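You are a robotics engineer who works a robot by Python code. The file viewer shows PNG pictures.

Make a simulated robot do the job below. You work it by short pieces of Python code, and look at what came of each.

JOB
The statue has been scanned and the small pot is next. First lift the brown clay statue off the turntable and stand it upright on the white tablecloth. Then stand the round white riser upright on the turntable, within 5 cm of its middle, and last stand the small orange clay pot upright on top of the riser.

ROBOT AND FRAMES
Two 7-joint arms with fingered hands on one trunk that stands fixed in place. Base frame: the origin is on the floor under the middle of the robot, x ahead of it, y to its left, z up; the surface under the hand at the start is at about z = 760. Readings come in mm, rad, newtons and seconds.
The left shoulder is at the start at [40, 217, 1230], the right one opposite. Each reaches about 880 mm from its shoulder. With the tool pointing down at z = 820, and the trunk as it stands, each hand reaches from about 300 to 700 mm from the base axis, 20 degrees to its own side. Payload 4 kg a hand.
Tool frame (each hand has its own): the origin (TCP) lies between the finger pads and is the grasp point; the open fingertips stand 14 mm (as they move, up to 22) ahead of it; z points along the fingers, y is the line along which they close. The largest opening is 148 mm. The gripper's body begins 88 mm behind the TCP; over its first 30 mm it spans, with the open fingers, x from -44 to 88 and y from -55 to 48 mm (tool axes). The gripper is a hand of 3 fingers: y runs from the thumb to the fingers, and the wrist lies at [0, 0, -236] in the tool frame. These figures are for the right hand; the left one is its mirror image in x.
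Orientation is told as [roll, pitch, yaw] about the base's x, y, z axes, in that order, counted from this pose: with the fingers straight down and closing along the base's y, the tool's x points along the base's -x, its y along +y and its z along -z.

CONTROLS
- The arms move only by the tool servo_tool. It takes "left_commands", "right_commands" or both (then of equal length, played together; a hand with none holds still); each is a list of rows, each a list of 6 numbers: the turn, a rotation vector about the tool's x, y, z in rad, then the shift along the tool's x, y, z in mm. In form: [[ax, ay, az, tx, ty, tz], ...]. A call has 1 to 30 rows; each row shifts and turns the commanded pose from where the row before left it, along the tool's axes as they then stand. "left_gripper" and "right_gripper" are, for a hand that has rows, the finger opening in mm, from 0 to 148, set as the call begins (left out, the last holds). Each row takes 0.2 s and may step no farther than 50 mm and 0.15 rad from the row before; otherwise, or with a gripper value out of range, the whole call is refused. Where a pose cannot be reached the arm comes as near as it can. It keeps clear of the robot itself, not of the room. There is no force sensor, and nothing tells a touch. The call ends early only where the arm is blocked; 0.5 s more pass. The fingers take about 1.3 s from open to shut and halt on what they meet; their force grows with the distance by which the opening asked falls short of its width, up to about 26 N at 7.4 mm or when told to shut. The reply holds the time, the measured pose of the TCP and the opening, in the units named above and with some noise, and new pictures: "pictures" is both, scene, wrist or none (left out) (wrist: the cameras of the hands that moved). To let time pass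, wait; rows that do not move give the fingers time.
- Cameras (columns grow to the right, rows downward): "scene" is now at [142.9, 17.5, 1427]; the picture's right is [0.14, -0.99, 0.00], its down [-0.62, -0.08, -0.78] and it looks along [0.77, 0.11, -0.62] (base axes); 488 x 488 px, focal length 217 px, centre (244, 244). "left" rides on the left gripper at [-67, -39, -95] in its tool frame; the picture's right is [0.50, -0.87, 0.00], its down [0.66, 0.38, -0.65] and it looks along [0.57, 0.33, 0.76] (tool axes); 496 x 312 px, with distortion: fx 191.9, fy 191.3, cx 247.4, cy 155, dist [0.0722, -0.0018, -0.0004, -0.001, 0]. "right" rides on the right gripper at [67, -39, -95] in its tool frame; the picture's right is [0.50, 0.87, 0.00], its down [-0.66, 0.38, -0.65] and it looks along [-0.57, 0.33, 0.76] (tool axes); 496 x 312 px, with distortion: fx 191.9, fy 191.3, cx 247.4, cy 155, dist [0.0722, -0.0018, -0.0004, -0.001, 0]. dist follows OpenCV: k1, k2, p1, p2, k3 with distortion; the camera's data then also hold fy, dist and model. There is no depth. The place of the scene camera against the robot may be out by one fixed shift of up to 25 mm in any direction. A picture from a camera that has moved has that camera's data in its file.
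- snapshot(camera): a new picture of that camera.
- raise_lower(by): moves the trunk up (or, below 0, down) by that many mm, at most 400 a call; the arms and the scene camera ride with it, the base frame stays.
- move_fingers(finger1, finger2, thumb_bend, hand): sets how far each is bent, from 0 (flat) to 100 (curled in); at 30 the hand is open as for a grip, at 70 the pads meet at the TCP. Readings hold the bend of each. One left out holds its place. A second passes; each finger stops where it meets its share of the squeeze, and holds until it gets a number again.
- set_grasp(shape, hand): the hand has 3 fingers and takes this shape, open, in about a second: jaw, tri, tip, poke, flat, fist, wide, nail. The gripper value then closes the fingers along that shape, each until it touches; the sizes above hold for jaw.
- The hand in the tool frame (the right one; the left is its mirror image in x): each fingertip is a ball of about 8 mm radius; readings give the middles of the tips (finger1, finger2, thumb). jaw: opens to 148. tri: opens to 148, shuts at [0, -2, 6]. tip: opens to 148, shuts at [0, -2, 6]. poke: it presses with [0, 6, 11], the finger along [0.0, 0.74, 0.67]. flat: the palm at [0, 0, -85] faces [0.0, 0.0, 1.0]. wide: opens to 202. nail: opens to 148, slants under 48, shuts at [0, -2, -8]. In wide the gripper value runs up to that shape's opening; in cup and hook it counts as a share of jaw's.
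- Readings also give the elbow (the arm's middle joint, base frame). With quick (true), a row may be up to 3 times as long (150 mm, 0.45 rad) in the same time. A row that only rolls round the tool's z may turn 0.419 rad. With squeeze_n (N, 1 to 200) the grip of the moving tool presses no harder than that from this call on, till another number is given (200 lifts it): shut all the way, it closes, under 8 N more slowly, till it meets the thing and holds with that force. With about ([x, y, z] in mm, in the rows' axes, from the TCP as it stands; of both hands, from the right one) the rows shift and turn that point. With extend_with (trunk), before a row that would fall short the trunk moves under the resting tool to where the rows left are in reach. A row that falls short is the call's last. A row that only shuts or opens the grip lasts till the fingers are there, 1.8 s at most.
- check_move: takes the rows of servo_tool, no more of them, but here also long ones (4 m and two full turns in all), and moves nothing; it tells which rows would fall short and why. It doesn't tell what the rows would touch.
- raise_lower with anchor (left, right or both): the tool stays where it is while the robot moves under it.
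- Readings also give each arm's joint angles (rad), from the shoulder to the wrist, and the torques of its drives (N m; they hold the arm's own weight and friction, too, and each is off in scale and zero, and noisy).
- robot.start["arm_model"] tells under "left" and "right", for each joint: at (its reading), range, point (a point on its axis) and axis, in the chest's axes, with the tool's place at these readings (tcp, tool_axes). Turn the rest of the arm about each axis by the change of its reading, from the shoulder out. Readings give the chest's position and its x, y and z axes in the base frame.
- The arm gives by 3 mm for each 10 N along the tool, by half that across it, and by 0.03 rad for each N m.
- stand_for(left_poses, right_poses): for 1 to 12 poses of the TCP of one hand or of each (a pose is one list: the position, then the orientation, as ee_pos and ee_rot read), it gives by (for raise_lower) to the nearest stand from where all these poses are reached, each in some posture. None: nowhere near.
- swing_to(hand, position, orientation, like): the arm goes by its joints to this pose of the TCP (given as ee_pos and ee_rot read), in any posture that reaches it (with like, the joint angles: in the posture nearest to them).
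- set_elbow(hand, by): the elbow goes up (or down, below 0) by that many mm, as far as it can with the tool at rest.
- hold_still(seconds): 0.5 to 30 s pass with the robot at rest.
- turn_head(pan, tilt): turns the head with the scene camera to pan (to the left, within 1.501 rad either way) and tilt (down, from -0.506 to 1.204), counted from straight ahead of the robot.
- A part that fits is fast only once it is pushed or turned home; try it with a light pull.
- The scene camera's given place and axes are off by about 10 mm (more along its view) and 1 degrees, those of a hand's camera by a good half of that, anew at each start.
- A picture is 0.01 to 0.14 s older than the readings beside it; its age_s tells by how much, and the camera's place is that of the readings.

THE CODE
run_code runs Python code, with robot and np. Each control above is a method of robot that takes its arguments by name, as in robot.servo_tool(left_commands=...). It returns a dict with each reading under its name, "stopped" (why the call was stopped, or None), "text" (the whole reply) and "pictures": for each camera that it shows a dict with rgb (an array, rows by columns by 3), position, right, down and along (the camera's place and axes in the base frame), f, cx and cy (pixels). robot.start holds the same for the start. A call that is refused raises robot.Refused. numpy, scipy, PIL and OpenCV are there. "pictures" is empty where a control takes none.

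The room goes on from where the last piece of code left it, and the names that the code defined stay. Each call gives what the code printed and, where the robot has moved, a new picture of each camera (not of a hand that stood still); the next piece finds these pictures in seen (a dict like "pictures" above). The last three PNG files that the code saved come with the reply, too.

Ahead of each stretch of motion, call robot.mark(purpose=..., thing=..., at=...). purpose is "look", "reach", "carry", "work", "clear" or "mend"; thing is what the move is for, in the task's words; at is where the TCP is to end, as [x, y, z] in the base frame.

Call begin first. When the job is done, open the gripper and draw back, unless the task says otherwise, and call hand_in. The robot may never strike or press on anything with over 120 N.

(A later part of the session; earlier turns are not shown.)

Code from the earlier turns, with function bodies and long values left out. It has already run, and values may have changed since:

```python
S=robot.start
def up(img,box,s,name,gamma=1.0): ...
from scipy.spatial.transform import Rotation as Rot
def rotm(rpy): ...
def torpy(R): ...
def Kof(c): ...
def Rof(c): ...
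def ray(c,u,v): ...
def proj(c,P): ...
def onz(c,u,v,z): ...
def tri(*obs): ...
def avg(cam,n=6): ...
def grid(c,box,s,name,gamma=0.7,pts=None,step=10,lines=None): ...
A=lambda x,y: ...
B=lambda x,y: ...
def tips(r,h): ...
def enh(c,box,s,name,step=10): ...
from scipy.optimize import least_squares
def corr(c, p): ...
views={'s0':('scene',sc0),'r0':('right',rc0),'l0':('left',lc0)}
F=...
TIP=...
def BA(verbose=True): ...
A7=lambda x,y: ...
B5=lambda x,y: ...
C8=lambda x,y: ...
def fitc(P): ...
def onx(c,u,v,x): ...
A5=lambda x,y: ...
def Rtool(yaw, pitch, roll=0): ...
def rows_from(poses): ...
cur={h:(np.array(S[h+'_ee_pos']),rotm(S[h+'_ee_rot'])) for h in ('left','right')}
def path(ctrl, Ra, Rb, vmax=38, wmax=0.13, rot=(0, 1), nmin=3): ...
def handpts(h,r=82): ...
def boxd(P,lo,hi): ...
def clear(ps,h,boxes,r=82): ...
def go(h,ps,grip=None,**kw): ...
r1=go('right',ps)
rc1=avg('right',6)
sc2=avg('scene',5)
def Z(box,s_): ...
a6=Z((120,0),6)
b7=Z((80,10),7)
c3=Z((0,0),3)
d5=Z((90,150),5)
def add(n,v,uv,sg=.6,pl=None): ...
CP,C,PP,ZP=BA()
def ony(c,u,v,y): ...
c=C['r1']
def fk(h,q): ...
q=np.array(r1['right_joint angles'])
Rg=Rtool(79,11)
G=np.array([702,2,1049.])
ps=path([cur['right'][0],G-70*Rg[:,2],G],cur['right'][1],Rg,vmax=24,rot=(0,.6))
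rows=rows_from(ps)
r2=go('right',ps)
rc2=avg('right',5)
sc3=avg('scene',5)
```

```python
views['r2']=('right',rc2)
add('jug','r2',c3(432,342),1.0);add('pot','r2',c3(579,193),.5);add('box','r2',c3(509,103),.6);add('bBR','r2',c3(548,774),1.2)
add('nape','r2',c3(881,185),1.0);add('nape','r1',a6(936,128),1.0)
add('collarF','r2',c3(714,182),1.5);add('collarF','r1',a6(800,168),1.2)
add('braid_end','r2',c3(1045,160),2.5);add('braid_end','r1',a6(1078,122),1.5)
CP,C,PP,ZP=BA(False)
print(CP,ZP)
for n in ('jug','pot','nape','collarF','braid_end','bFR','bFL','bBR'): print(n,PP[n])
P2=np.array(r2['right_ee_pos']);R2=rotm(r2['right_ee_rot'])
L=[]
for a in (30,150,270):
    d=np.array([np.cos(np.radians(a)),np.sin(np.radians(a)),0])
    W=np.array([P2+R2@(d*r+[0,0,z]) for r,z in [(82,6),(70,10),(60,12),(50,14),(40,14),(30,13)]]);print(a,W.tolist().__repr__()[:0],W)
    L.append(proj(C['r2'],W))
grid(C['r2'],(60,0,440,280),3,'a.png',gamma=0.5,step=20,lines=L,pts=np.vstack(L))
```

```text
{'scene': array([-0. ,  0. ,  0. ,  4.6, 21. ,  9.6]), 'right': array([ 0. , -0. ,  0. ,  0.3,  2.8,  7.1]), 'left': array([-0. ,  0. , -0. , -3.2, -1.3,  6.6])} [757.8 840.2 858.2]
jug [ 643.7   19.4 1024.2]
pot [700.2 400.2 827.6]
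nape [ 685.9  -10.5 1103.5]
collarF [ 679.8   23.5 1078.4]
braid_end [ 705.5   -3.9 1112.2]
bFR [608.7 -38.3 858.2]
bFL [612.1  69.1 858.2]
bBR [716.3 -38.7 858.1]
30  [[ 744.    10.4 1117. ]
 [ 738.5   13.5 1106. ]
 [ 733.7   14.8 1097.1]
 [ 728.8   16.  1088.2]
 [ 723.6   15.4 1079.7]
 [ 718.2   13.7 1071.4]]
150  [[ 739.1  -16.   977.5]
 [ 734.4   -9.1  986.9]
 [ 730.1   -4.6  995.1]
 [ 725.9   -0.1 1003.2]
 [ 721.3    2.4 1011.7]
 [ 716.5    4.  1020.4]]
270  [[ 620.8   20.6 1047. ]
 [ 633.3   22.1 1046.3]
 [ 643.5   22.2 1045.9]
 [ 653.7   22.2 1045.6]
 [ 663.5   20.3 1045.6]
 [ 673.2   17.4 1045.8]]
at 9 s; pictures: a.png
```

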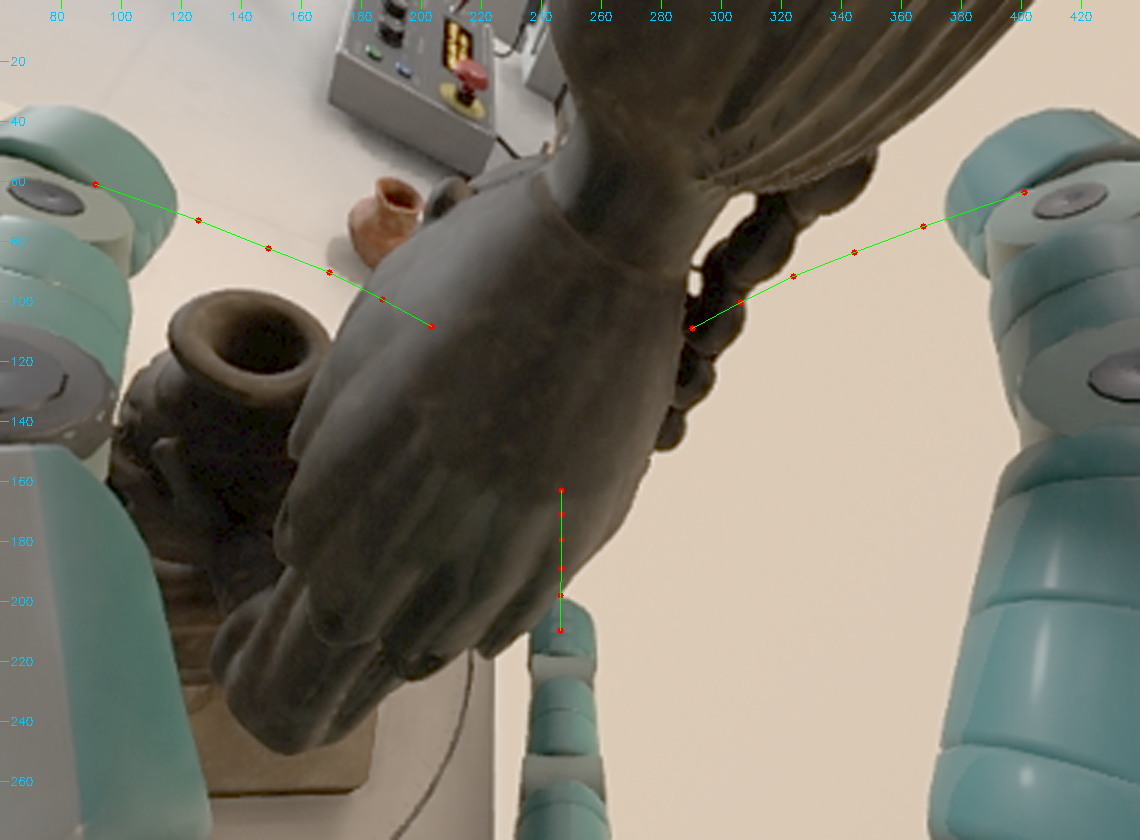

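```python
def show(r,h):
    print('stopped',r['stopped'],'t',r['time'],'pos',r[h+'_ee_pos'],'rot',r[h+'_ee_rot'],'open',r[h+'_opening'])
    for k in ('bend','fingertips','joint angles','joint torques'): print('  ',k,r[h+'_'+k])
    print('   tips',tips(r,h).tolist().__class__ and tips(r,h))
r3=robot.servo_tool(right_commands=[[0]*6],right_gripper=0,squeeze_n=6)
show(r3,'right');print(r3['text'][-300:])
rc3=avg('right',4);sc4=avg('scene',4)
grid(rc3,(0,0,496,312),3,'a.png',gamma=0.5,step=20)
grid(sc4,(100,170,240,320),7,'b.png',gamma=0.6)
```

```text
stopped None t 13.5 pos [700.4, -0.4, 1048.0] rot [-0.007, 1.377, -1.768] open 72.3
   bend [54.0, 53.0, 48.0]
   fingertips [[31.7, 19.4, 6.5], [-35.1, 19.7, 6.3], [0.5, -50.1, 6.4]]
   joint angles [1.122, 0.204, -0.654, 0.691, -1.546, 1.398, 2.927]
   joint torques [21.69, 2.31, 3.88, 5.41, 1.21, 0.39, -0.01]
   tips [[ 721.9    8.2 1077.8]
 [ 719.6   -4.7 1012.3]
 [ 652.4   15.3 1047.3]]
1]
right_elbow: [373.3, -273.2, 1095.2]
right joints allow a turn about the tool's z of: [0.0, -5.934]
trunk travel left (down, up): [-400.0, 106.0]
chest position: [6.7, 1.6, 1228.6]
chest axes: [[1.0, 0.0001, -0.0051], [-0.0001, 1.0, -0.0013], [0.0051, 0.0013, 1.0]]
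head pan, tilt: [-0.419, 0.668]
at 13 s; pictures: scene, right, a.png, b.png
```

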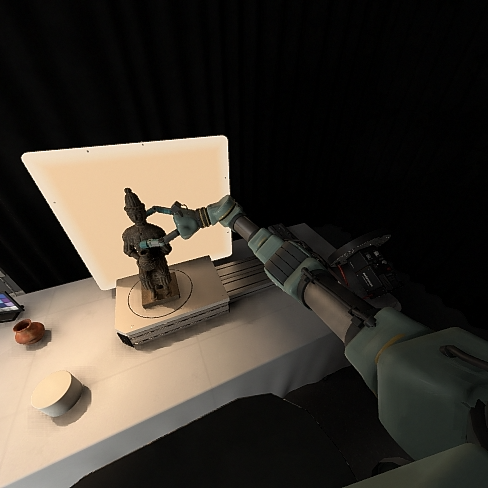

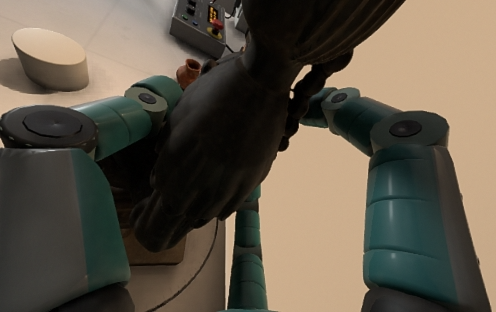

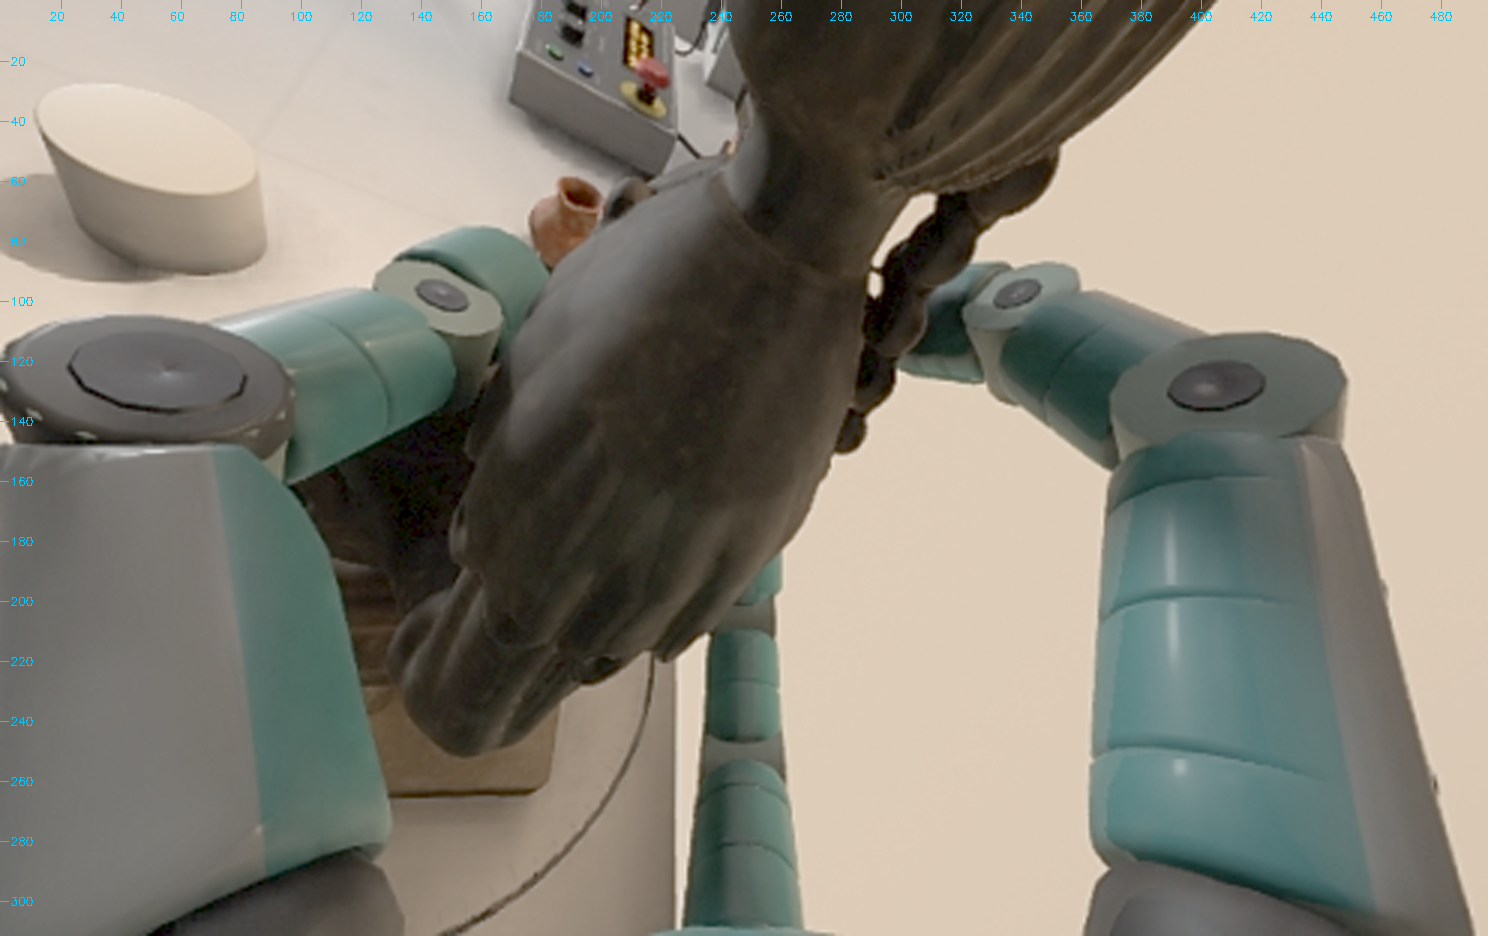

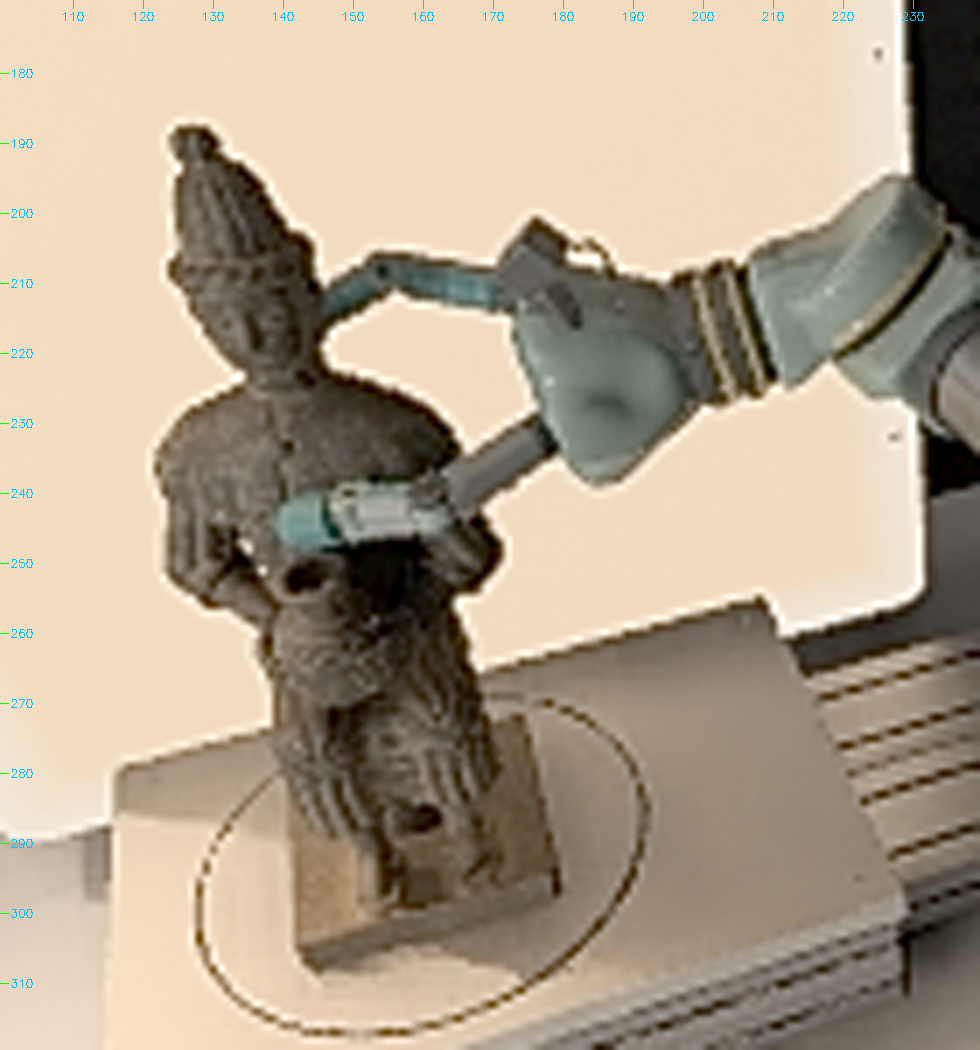

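```python
robot.mark(purpose="carry",thing="brown clay statue",at=[490,-210,966])
r4=robot.servo_tool(right_commands=[[0]*6],right_gripper=0,squeeze_n=200)
show(r4,'right')
if r4['right_opening']>60:
    p,R=cur['right']
    ps=[(p+[0,0,dz],R) for dz in (0,3,9,17,24,28)]
    r5=go('right',ps)
rc4=avg('right',4);sc5=avg('scene',4)
grid(rc4,(0,0,496,312),3,'a.png',gamma=0.5,step=20)
grid(sc5,(100,170,240,320),7,'b.png',gamma=0.6)
```

```text
stopped None t 14.2 pos [702.9, -1.0, 1047.1] rot [-0.017, 1.383, -1.783] open 65.2
   bend [61.0, 57.0, 48.0]
   fingertips [[20.0, 18.4, 3.1], [-26.7, 19.0, 3.9], [0.4, -47.2, 5.4]]
   joint angles [1.117, 0.206, -0.649, 0.698, -1.545, 1.393, 2.93]
   joint torques [22.82, 3.0, 4.55, 5.74, 1.44, 0.65, -0.05]
   tips [[ 722.3    2.1 1066.1]
 [ 721.2   -5.8 1020.1]
 [ 657.6   13.4 1046.6]]
stopped None t 16.3 pos [699.9, -0.7, 1078.5] err [-2.1 -2.7  1.5] rot err deg [ 0.1 -0.2  0. ] open 63.0
   bend [66.0, 57.0, 48.0]
   fingertips [[13.7, 13.0, 0.5], [-27.2, 19.8, 4.2], [0.4, -47.2, 5.4]]
   joint angles [1.131, 0.237, -0.654, 0.81, -1.557, 1.367, 3.044]
   joint torques [32.72, 0.03, 9.25, 9.56, 4.42, 0.68, 0.43]
   elbow [376.3, -284.6, 1096.6]
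   chest [8.3, 0.9, 1228.7]
at 16 s; pictures: scene, right, a.png, b.png
```

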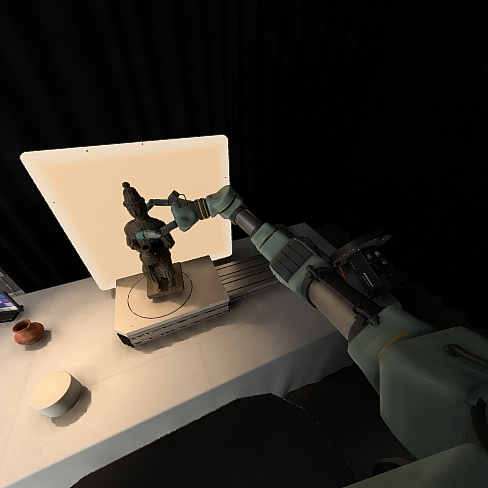

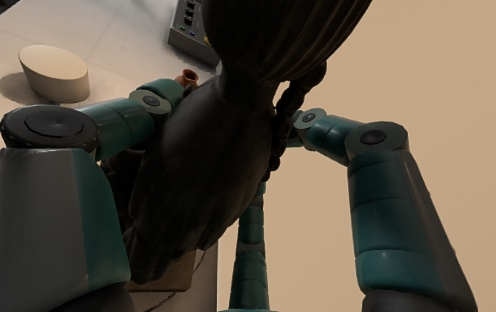

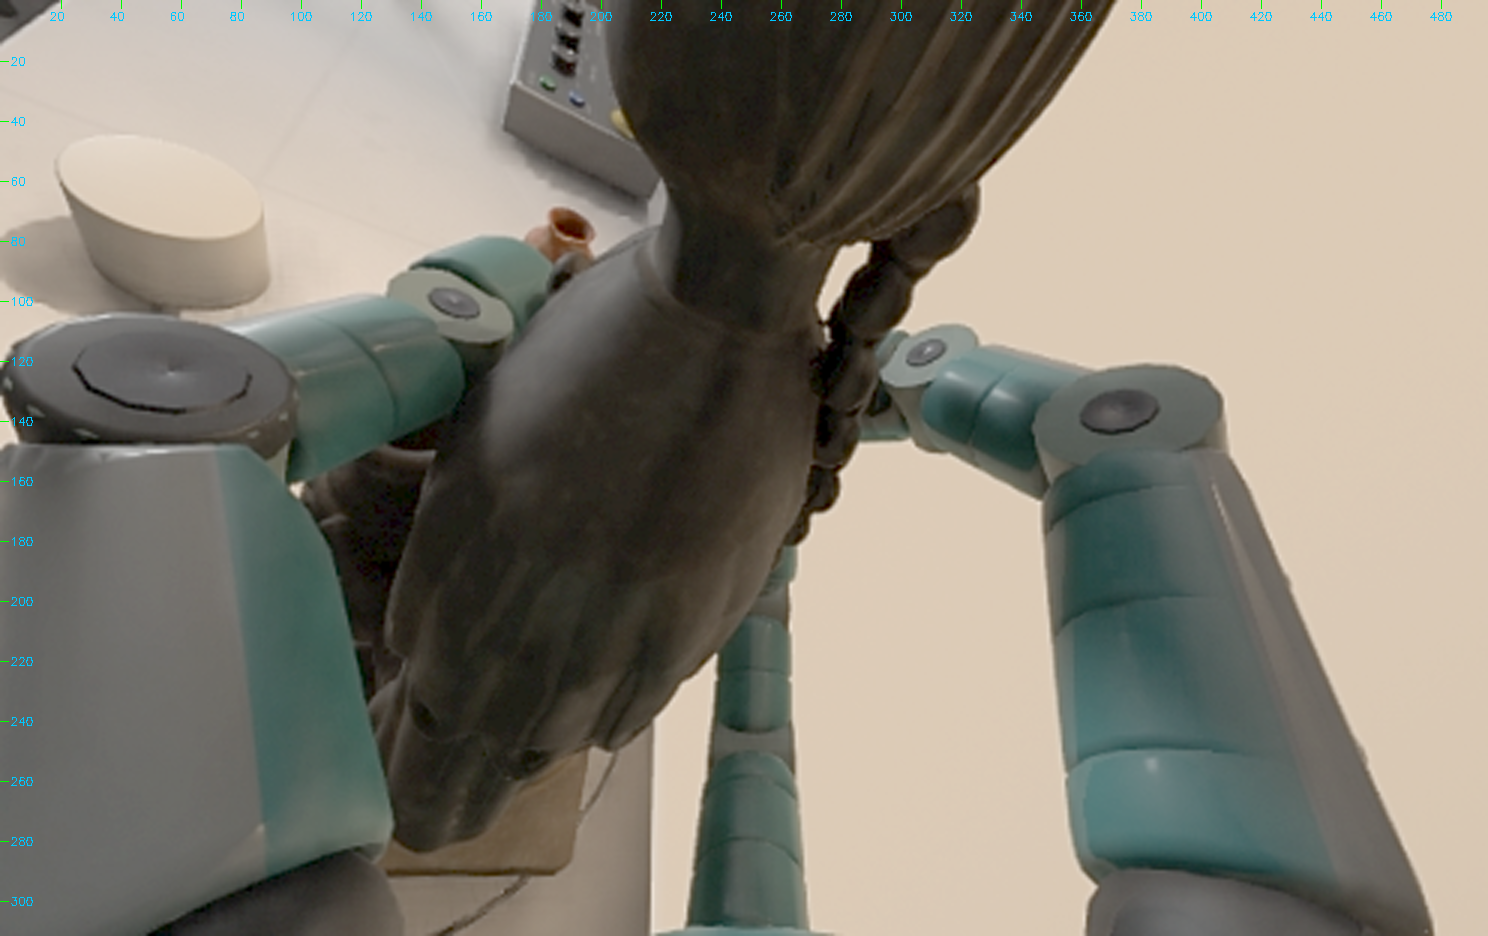

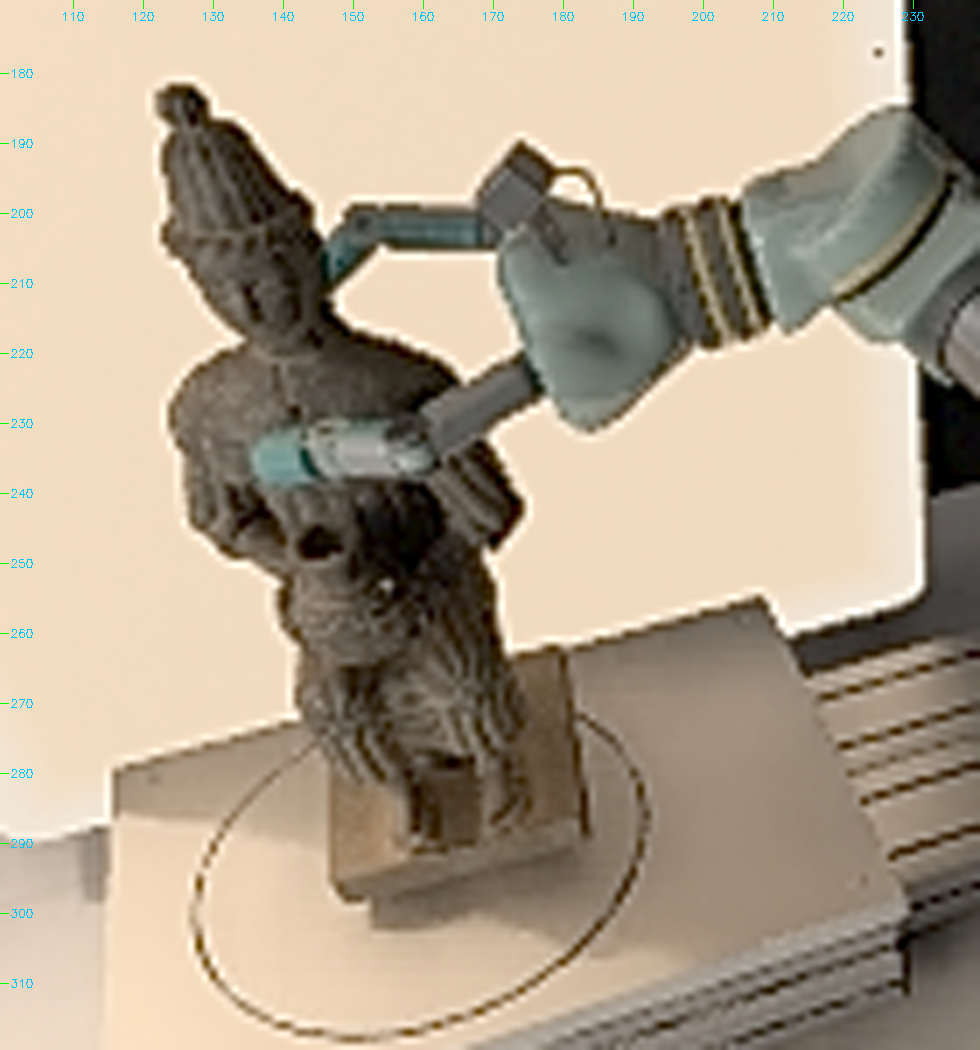

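```python
e7=Z((100,170),7)
cs3=corr(sc3,CP['scene']);cs5=corr(sc5,CP['scene']);cr2=corr(rc2,CP['right']);cr4=corr(rc4,CP['right'])
def snap(c,uv,P):
    o,d=ray(c,*uv); return o+d*((np.array(P)-o)@d)
SP={'knob':((193,145),(686,14,1185)),'FLb':((312,968),(612,69,840)),'FLt':((299,948),(612,69,858)),'FRb':((560,895),(609,-38,840)),'FRt':((555,872),(609,-38,858)),'BRt':((523,716),(716,-39,858)),'jug':((308,577),(644,19,1024)),'elb':((503,550),(680,-55,995)),'earL':((170,268),(686,34,1142))}
SPm={k:snap(cs3,e7(*a),P) for k,(a,P) in SP.items()}
RP={'nape':((881,185),PP['nape']),'collarF':((714,182),PP['collarF']),'BRt':((548,774),(716,-39,858)),'BRb':((537,792),(716,-39,840))}
RPm={k:snap(cr2,c3(*a),P) for k,(a,P) in RP.items()}
O=np.array([690,10,1045.])
corners=np.array([[608.7,-38.5,840.2],[611,69,840.2],[718,69,840.2],[716.3,-38.7,840.2]])
def fitpose(obs,x0=np.zeros(6)):
    def res(x):
        Q=Rot.from_rotvec(x[:3]).as_matrix()
        return np.concatenate([(proj(c,O+x[3:]+Q@(P-O))[0]-uv)/sg for c,P,uv,sg in obs])
    o=least_squares(res,x0,x_scale=[.01]*3+[3]*3);Q=Rot.from_rotvec(o.x[:3]).as_matrix()
    sd=np.sqrt(np.diag(np.linalg.inv(o.jac.T@o.jac)))
    print('rot deg',np.degrees(o.x[:3]),'+-',np.degrees(sd[:3]),'shift',o.x[3:],'+-',sd[3:],'res',o.fun.round(1))
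    print('corners',O+o.x[3:]+(corners-O)@Q.T)
    return Q,o.x[3:]
obs=[(cs5,SPm[k],e7(*a),.5) for k,a in {'knob':(182,105),'FLb':(345,900),'FLt':(331,880),'FRb':(590,835),'FRt':(585,815),'BRt':(566,650),'jug':(319,541),'elb':(524,508),'earL':(161,236)}.items()]
obs+=[(cr4,RPm[k],c3(*a),sg) for k,(a,sg) in {'nape':((778,238),1.5),'collarF':((643,255),2),'BRt':((574,858),1),'BRb':((562,873),1)}.items()]
Q5,t5=fitpose(obs)
print(r5['text'])
```

```text
rot deg [-3.5 -6.3 -4.2] +- [0.2 0.2 0.4] shift [ -5.9 -11.2  23. ] +- [0.5 0.5 0.5] res [-1.6  0.   0.6  0.1  0.4  1.1 -0.2  0.4 -0.5  0.4 -1.9 -1.3  0.6 -0.3
  0.5 -1.9  0.6 -1.8 -2.   1.1  2.5 -1.  -0.8 -0.5  0.4  0.8]
corners [[621.7 -57.1 858.5]
 [632.2  49.7 852.6]
 [738.2  42.2 864.5]
 [728.3 -64.9 870.5]]
time: 16.3
left_ee_pos: [394.9, 307.6, 1150.4]
left_ee_rot: [-0.002, 0.003, 0.0]
left_opening: 147.9
left_shape: jaw
left_bend: [30.0, 30.0, 30.0]
left_fingertips: [[-71.1, 40.7, 5.7], [71.0, 41.3, 5.9], [-0.1, -82.0, 5.9]]
left_joint angles: [1.974, 1.065, -1.527, 2.056, -2.047, 2.297, -1.368]
left_joint torques: [15.31, -2.87, 5.15, -0.96, 0.08, 0.0, 0.01]
left_elbow: [226.5, 522.2, 1312.2]
right_ee_pos: [699.9, -0.7, 1078.5]
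right_ee_rot: [0.016, 1.381, -1.747]
right_opening: 63.0
right_shape: jaw
right_bend: [66.0, 57.0, 48.0]
right_fingertips: [[13.7, 13.0, 0.5], [-27.2, 19.8, 4.2], [0.4, -47.2, 5.4]]
right_joint angles: [1.131, 0.237, -0.654, 0.81, -1.557, 1.367, 3.044]
right_joint torques: [32.72, 0.03, 9.25, 9.56, 4.42, 0.68, 0.43]
right_elbow: [376.3, -284.6, 1096.6]
right joints allow a turn about the tool's z of: [0.0, -5.934]
trunk travel left (down, up): [-400.0, 106.0]
chest position: [8.3, 0.9, 1228.7]
chest axes: [[1.0, 0.0, -0.0073], [0.0, 1.0, -0.0009], [0.0073, 0.0009, 1.0]]
head pan, tilt: [-0.419, 0.668]
at 16 s; pictures: none, as the robot has not moved
```

```python
def elbow(h,q):
    m=S['arm_model'][h];p=np.array(m['point'][3],float)
    for i in range(2,-1,-1):
        a=np.array(m['axis'][i],float);a/=np.linalg.norm(a);o=np.array(m['point'][i]);p=o+Rot.from_rotvec(a*(q[i]-m['at'][i])).apply(p-o)
    return p
def ik(h,P,R,q0,rd,ez=None):
    cp=np.array(rd['chest position']);ca=np.array(rd['chest axes']).T
    def res(q):
        p,Q=fk(h,q);r=np.r_[cp+ca@p-P,300*Rot.from_matrix(ca@Q@R.T).as_rotvec(),2*(q-q0)]
        return r if ez is None else np.r_[r,(cp+ca@elbow(h,q))[2]-ez]
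    o=least_squares(res,q0);return o.x,cp+ca@elbow(h,o.x),np.linalg.norm(o.fun[:6])
Rz=lambda d:Rot.from_euler('z',d,degrees=True).as_matrix()
q5=np.array(r5['right_joint angles']);R5=rotm(r5['right_ee_rot'])
for d in (10,0,-10,-20,-30):
    Rf=Rz(d-4.2)@Q5.T@R5
    for ez in (None,1020,1060,1100,1140):
        q,e,err=ik('right',np.array([485,-225,972.]),Rf,q5,r5,ez)
        print(d,ez,np.round(q,2).tolist(),e,round(err,1))
```

```text
10 None [0.58, 0.82, -0.53, 1.3, -1.31, 1.73, 2.75] [ 207.1 -472.5 1024.1] 0.0
10 1020 [0.57, 0.8, -0.5, 1.3, -1.35, 1.75, 2.75] [ 206.7 -469.3 1020. ] 0.0
10 1060 [0.71, 0.92, -0.85, 1.3, -1.04, 1.58, 2.67] [ 213.6 -493.5 1060. ] 0.0
10 1100 [0.92, 0.99, -1.24, 1.3, -0.76, 1.48, 2.54] [ 226.8 -506.4 1099.9] 0.0
10 1140 [1.17, 1.0, -1.69, 1.3, -0.48, 1.44, 2.37] [ 245.5 -509.  1139.9] 0.1
0 None [0.39, 0.82, -0.34, 1.49, -1.31, 1.48, 2.96] [ 166.6 -477.6 1003.3] 0.0
0 1020 [0.43, 0.88, -0.46, 1.49, -1.18, 1.41, 2.93] [ 168.2 -490.5 1020. ] 0.0
0 1060 [0.57, 1.0, -0.77, 1.49, -0.9, 1.26, 2.82] [ 177.1 -513.  1060. ] 0.0
0 1100 [0.8, 1.08, -1.16, 1.49, -0.62, 1.17, 2.66] [ 191.7 -525.9 1099.9] 0.0
0 1140 [1.09, 1.11, -1.61, 1.49, -0.34, 1.14, 2.46] [ 211.5 -529.9 1139.9] 0.1
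-10 None [0.22, 0.77, -0.14, 1.66, -1.39, 1.3, 3.17] [ 128.9 -468.8  977.2] 0.0
-10 1020 [0.29, 0.94, -0.4, 1.66, -1.09, 1.09, 3.09] [ 133.1 -504.  1020. ] 0.0
-10 1060 [0.42, 1.06, -0.68, 1.66, -0.8, 0.95, 2.94] [ 144.  -525.9 1060. ] 0.1
-10 1100 [0.66, 1.15, -1.05, 1.66, -0.49, 0.87, 2.74] [ 160.3 -539.2 1099.9] 0.1
-10 1140 [1.0, 1.19, -1.53, 1.66, -0.17, 0.85, 2.48] [ 181.7 -544.2 1139.9] 0.1
-20 None [0.09, 0.67, 0.04, 1.82, -1.58, 1.19, 3.39] [  96.4 -443.4  946.2] 0.1
-20 1020 [0.15, 0.97, -0.34, 1.82, -1.07, 0.78, 3.26] [ 102.9 -511.8 1020. ] 0.1
-20 1060 [0.28, 1.09, -0.6, 1.82, -0.73, 0.64, 3.06] [ 116.2 -533.7 1060. ] 0.1
-20 1100 [0.51, 1.19, -0.96, 1.82, -0.32, 0.56, 2.75] [ 134.7 -547.4 1099.9] 0.1
-20 1140 [0.89, 1.24, -1.47, 1.82, 0.12, 0.57, 2.36] [ 158.3 -553.2 1139.9] 0.2
-30 None [0.0, 0.5, 0.19, 1.97, -1.85, 1.17, 3.58] [  72.3 -398.4  912.2] 0.1
-30 1020 [0.04, 0.98, -0.31, 1.97, -1.17, 0.47, 3.52] [  79.7 -515.6 1020. ] 0.1
-30 1060 [0.16, 1.11, -0.56, 1.97, -0.69, 0.31, 3.19] [  96.1 -537.6 1059.9] 0.1
-30 1100 [0.4, 1.22, -0.91, 1.97, 0.1, 0.26, 2.48] [ 117.6 -551.6 1099.8] 0.3
-30 1140 [0.82, 1.27, -1.45, 1.97, 0.73, 0.37, 1.85] [ 144.2 -557.7 1139.8] 0.3
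at 16 s; pictures: none, as the robot has not moved
```

```python
P5=np.array(r5['right_ee_pos']);pc,Rc=cur['right']
cw=O+t5+(corners-O)@Q5.T
ct=(cw-P5)@R5   # corners in tool frame
off=P5-pc
Rh=Rz(6)@Rc
cc=(ct@Rh.T)
H=np.array([455,-205,0])-cc.mean(0)*[1,1,0]; H[2]=759+20-cc[:,2].min(); H=H-off
print(H)
ps=path([pc,pc+[-25,-15,35],H+[30,30,135],H+[-5,-5,125],H],Rc,Rh,vmax=20)
rows=rows_from(ps);print(len(rows))
for p,R in ps:
    W=p+off+ct@R.T
    E=np.vstack([W+(np.roll(W,1,0)-W)*a for a in (0,.25,.5,.75)])
    print(p,round(boxd(E,[546,-186,750],[780,152,841]).min(),1),round(boxd(E,[580,-560,750],[760,-180,805]).min(),1))
print(robot.check_move(right_commands=rows)['text'])
```

```text
[ 476.8 -193.  1003.2]
22
[ 702.    2. 1077.] 11.8 132.2
[ 697.9   -0.8 1081.5] 16.3 132.2
[ 688.8   -7.7 1087.9] 22.7 129.7
[ 674.9  -18.8 1094.8] 29.6 123.8
[ 660.8  -30.5 1100.2] 34.9 117.7
[ 646.6  -42.4 1104.6] 39.4 112.6
[ 632.4  -54.6 1108.3] 43.1 108.2
[ 618.1  -66.9 1111.4] 46.2 105.2
[ 603.8  -79.3 1113.9] 50.7 103.3
[ 589.5  -91.7 1115.8] 53.5 102.6
[ 575.2 -104.3 1116.9] 57.1 103.1
[ 560.9 -116.9 1117.3] 58.0 104.3
[ 546.7 -129.6 1116.6] 60.0 104.3
[ 532.5 -142.2 1114.5] 58.4 102.9
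[ 518.7 -154.7 1110.5] 56.8 101.5
[ 505.5 -166.6 1103.8] 50.8 99.1
[ 493.8 -177.3 1093.2] 44.4 95.8
[ 485.  -185.4 1078.4] 38.5 89.6
[ 479.6 -190.4 1060.9] 35.8 82.4
[ 477.1 -192.7 1042.1] 37.6 76.2
[ 476.4 -193.4 1023.1] 38.4 72.5
[ 476.6 -193.3 1010. ] 38.2 71.3
[ 476.8 -193.  1003.2] 38.0 71.0
every row is in reach
right fingertips at the last pose, as now bent (base frame): [[489.0, -194.0, 1018.0], [495.0, -198.0, 977.0], [429.0, -186.0, 1003.0]]
at 16 s; pictures: scene
```

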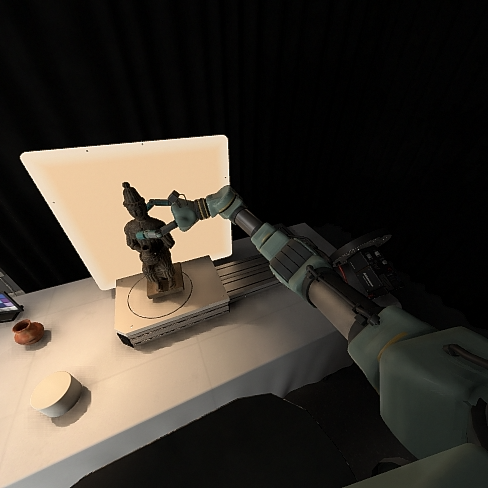

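```python
ps=path([pc,pc+[-25,-15,25],H+[30,30,110],H+[-8,-8,110],H],Rc,Rh,vmax=20)
mc=[]
for p,R in ps:
    W=p+off+ct@R.T
    E=np.vstack([W+(np.roll(W,1,0)-W)*a for a in (0,.25,.5,.75)])
    mc.append(round(boxd(E,[546,-186,750],[780,152,841]).min()))
print(mc)
assert min(mc[1:])>12
robot.mark(purpose="carry",thing="brown clay statue",at=[float(H[0]+20),float(H[1]+12),970.])
r6=go('right',ps)
rc5=avg('right',4);sc6=avg('scene',5)
grid(rc5,(0,0,496,312),3,'a.png',gamma=0.5,step=20)
grid(sc6,(180,210,320,380),7,'b.png',gamma=0.55)
```

```text
[12, 15, 20, 24, 28, 31, 33, 35, 39, 40, 43, 43, 44, 43, 40, 36, 34, 35, 38, 39, 38, 38]
stopped None t 21.9 pos [474.9, -194.6, 1003.9] err [-1.9 -1.6  0.7] rot err deg [0.1 0.2 0. ] open 62.2
   bend [67.0, 57.0, 48.0]
   fingertips [[13.4, 13.2, 0.1], [-25.5, 19.7, 4.1], [0.4, -47.2, 5.4]]
   joint angles [0.44, 0.333, 0.288, 1.609, -2.309, 2.356, 2.786]
   joint torques [20.17, 6.09, 3.35, 7.58, 4.02, 1.86, 0.44]
   elbow [210.9, -343.8, 928.1]
   chest [6.2, -0.3, 1227.3]
at 22 s; pictures: scene, right, a.png, b.png
```

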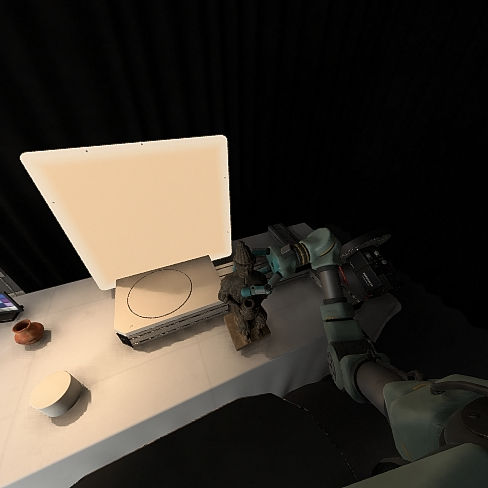

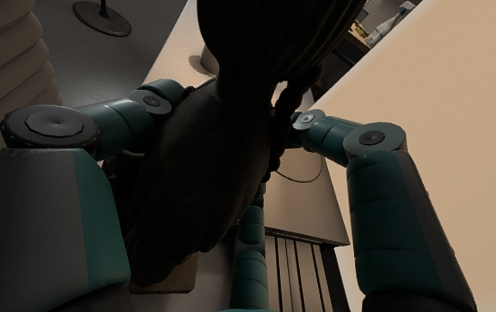

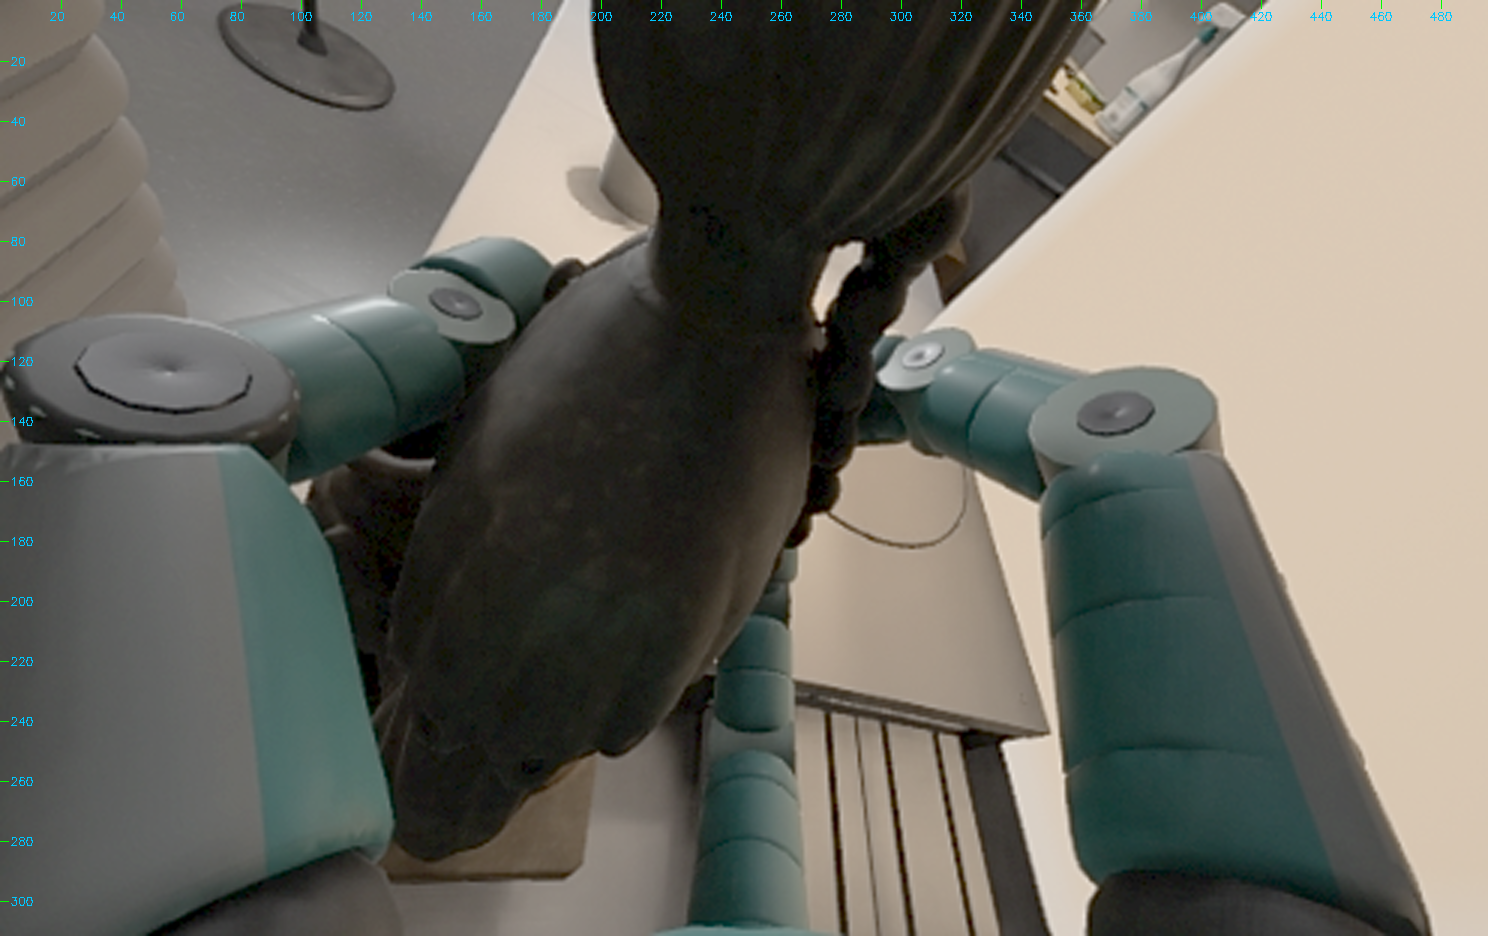

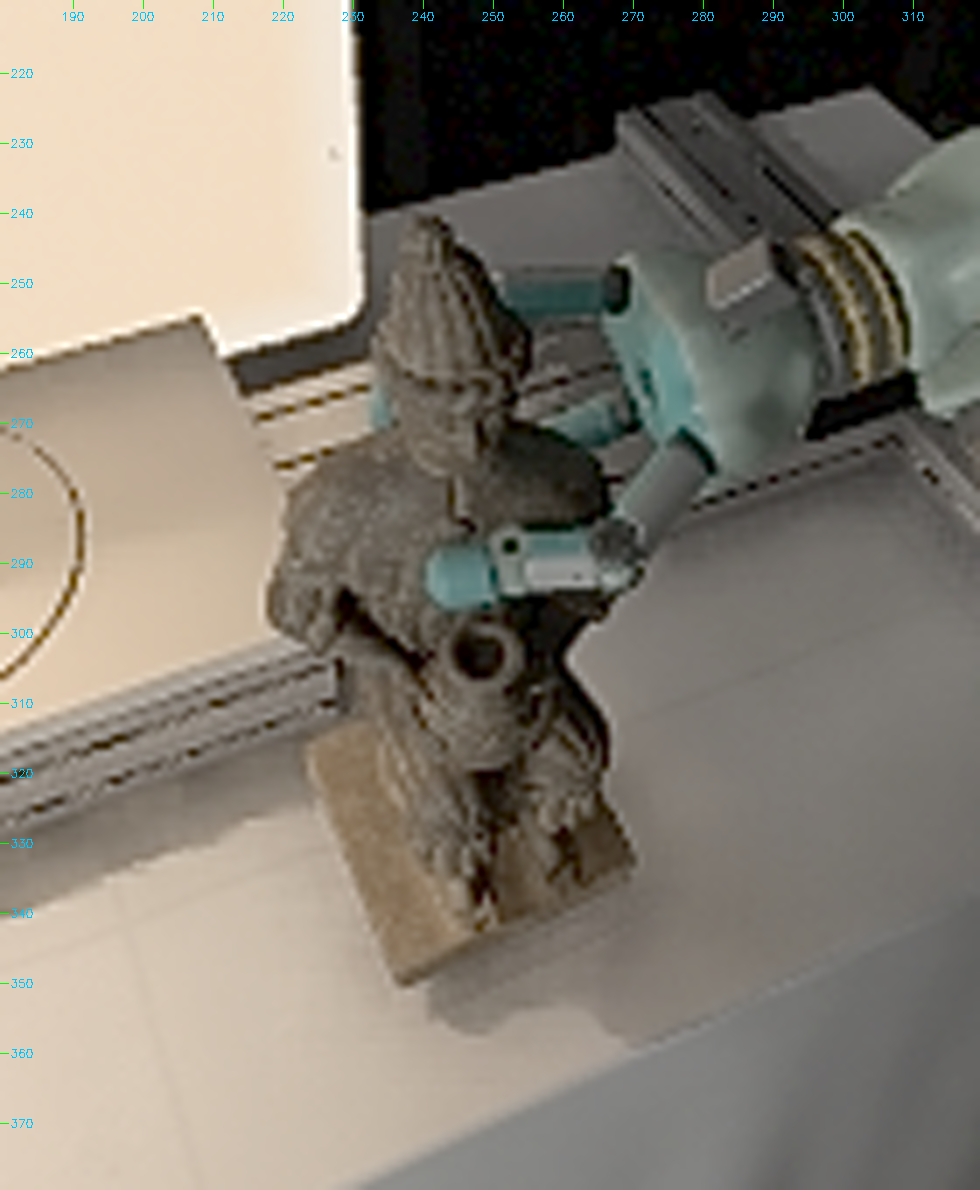

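```python
f7=Z((180,210),7)
cs6=corr(sc6,CP['scene']);cr5=corr(rc5,CP['right'])
SPm['BLt']=np.array([718,68.5,858.2])
RPm['button']=snap(cr2,c3(628,182),(668,16,1068));RPm['gap']=snap(cr2,c3(922,197),(703,2,1100))
obs=[(cs6,SPm[k],f7(*a),sg) for k,(a,sg) in {'knob':((428,232),.6),'FLt':((396,975),.8),'FLb':((405,987),.8),'FRt':((635,860),.8),'FRb':((632,877),.8),'BLt':((306,750),.8),'jug':((480,655),.5)}.items()]
obs+=[(cr5,RPm[k],c3(*a),sg) for k,(a,sg) in {'BRt':((584,861),1),'BRb':((573,877),1),'button':((566,261),2),'gap':((846,243),2)}.items()]
Q6,t6=fitpose(obs,np.r_[0,-.1,0,-225,-200,-50])
P6=np.array(r6['right_ee_pos']);R6=rotm(r6['right_ee_rot'])
print('predicted',P6+ct@R6.T, np.degrees(Rot.from_matrix(R6@R5.T@Q5).as_rotvec()))
print('cloth edge',onz(cs6,*f7(640,1050),759),onz(cs6,*f7(360,1185),759),onz(cs6,*f7(975,895),759))
```

```text
rot deg [-4.  -6.5  2.1] +- [0.2 0.2 0.5] shift [-226.3 -206.7  -50.4] +- [0.5 0.6 0.6] res [ 2.4  4.5  1.2  0.6 -0.1  0.2  0.7  1.   0.3  0.5 -0.2  0.8 -0.5  0.
 -0.4 -0.5  0.4  0.7  2.5 -0.9  2.3 -0.3]
corners [[ 407.9 -262.1  786. ]
 [ 406.6 -154.9  778.6]
 [ 512.8 -150.5  790.5]
 [ 514.7 -257.9  798. ]]
predicted [[ 401.4 -258.8  784.4]
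 [ 400.6 -151.5  778.6]
 [ 506.9 -147.7  789.7]
 [ 508.4 -255.3  795.6]] [-3.1 -6.   1.8]
cloth edge [ 358.4 -239.4  759. ] [ 356.7 -116.2  759. ] [ 358.1 -409.2  759. ]
at 22 s; pictures: none, as the robot has not moved
```

```python
zs=Q6[:,2];ax=np.cross(zs,[0,0,1]);ang=np.arcsin(np.linalg.norm(ax));ax/=np.linalg.norm(ax);print(np.degrees(ang),ax)
cw=O+t6+(corners-O)@Q6.T;K=cw[cw[:,2].argmin()]
pc,Rc=cur['right']
dz=758.0-K[2]
ps=[(pc,Rc)]
for w,d in [(.05,.12),(.15,.33),(.3,.55),(.45,.72),(.6,.84),(.74,.92),(.86,.96),(.95,.99),(1,1)]:
    Q=Rot.from_rotvec(ax*ang*w).as_matrix()
    ps.append((K+Q@(pc-K)+[0,0,dz*d],Q@Rc))
print(ps[-1][0])
t=robot.check_move(right_commands=rows_from(ps))['text'];print(t)
assert t.startswith('every row')
r7=go('right',ps)
rc6=avg('right',4);sc7=avg('scene',5)
grid(rc6,(0,0,496,312),3,'a.png',gamma=0.5,step=20)
grid(sc7,(180,210,320,380),7,'b.png',gamma=0.55)
```

```text
7.595488411195644 [ 0.5  0.9 -0. ]
[ 501.8 -207.8  970.2]
every row is in reach
right fingertips at the last pose, as now bent (base frame): [[515.0, -209.0, 982.0], [517.0, -211.0, 942.0], [454.0, -201.0, 976.0]]
stopped None t 24.0 pos [501.4, -209.1, 973.8] err [-0.4 -1.3  3.6] rot err deg [0.3 0.4 0. ] open 61.5
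   bend [66.0, 57.0, 49.0]
   fingertips [[13.8, 13.5, 0.2], [-25.5, 21.3, 4.5], [0.1, -45.7, 4.8]]
   joint angles [0.49, 0.347, 0.264, 1.349, -2.323, 2.382, 2.688]
   joint torques [14.85, 7.79, 1.24, 5.85, 1.75, 1.74, 0.15]
   elbow [226.9, -347.8, 942.0]
   chest [4.8, 0.3, 1228.5]
at 24 s; pictures: scene, right, a.png, b.png
```

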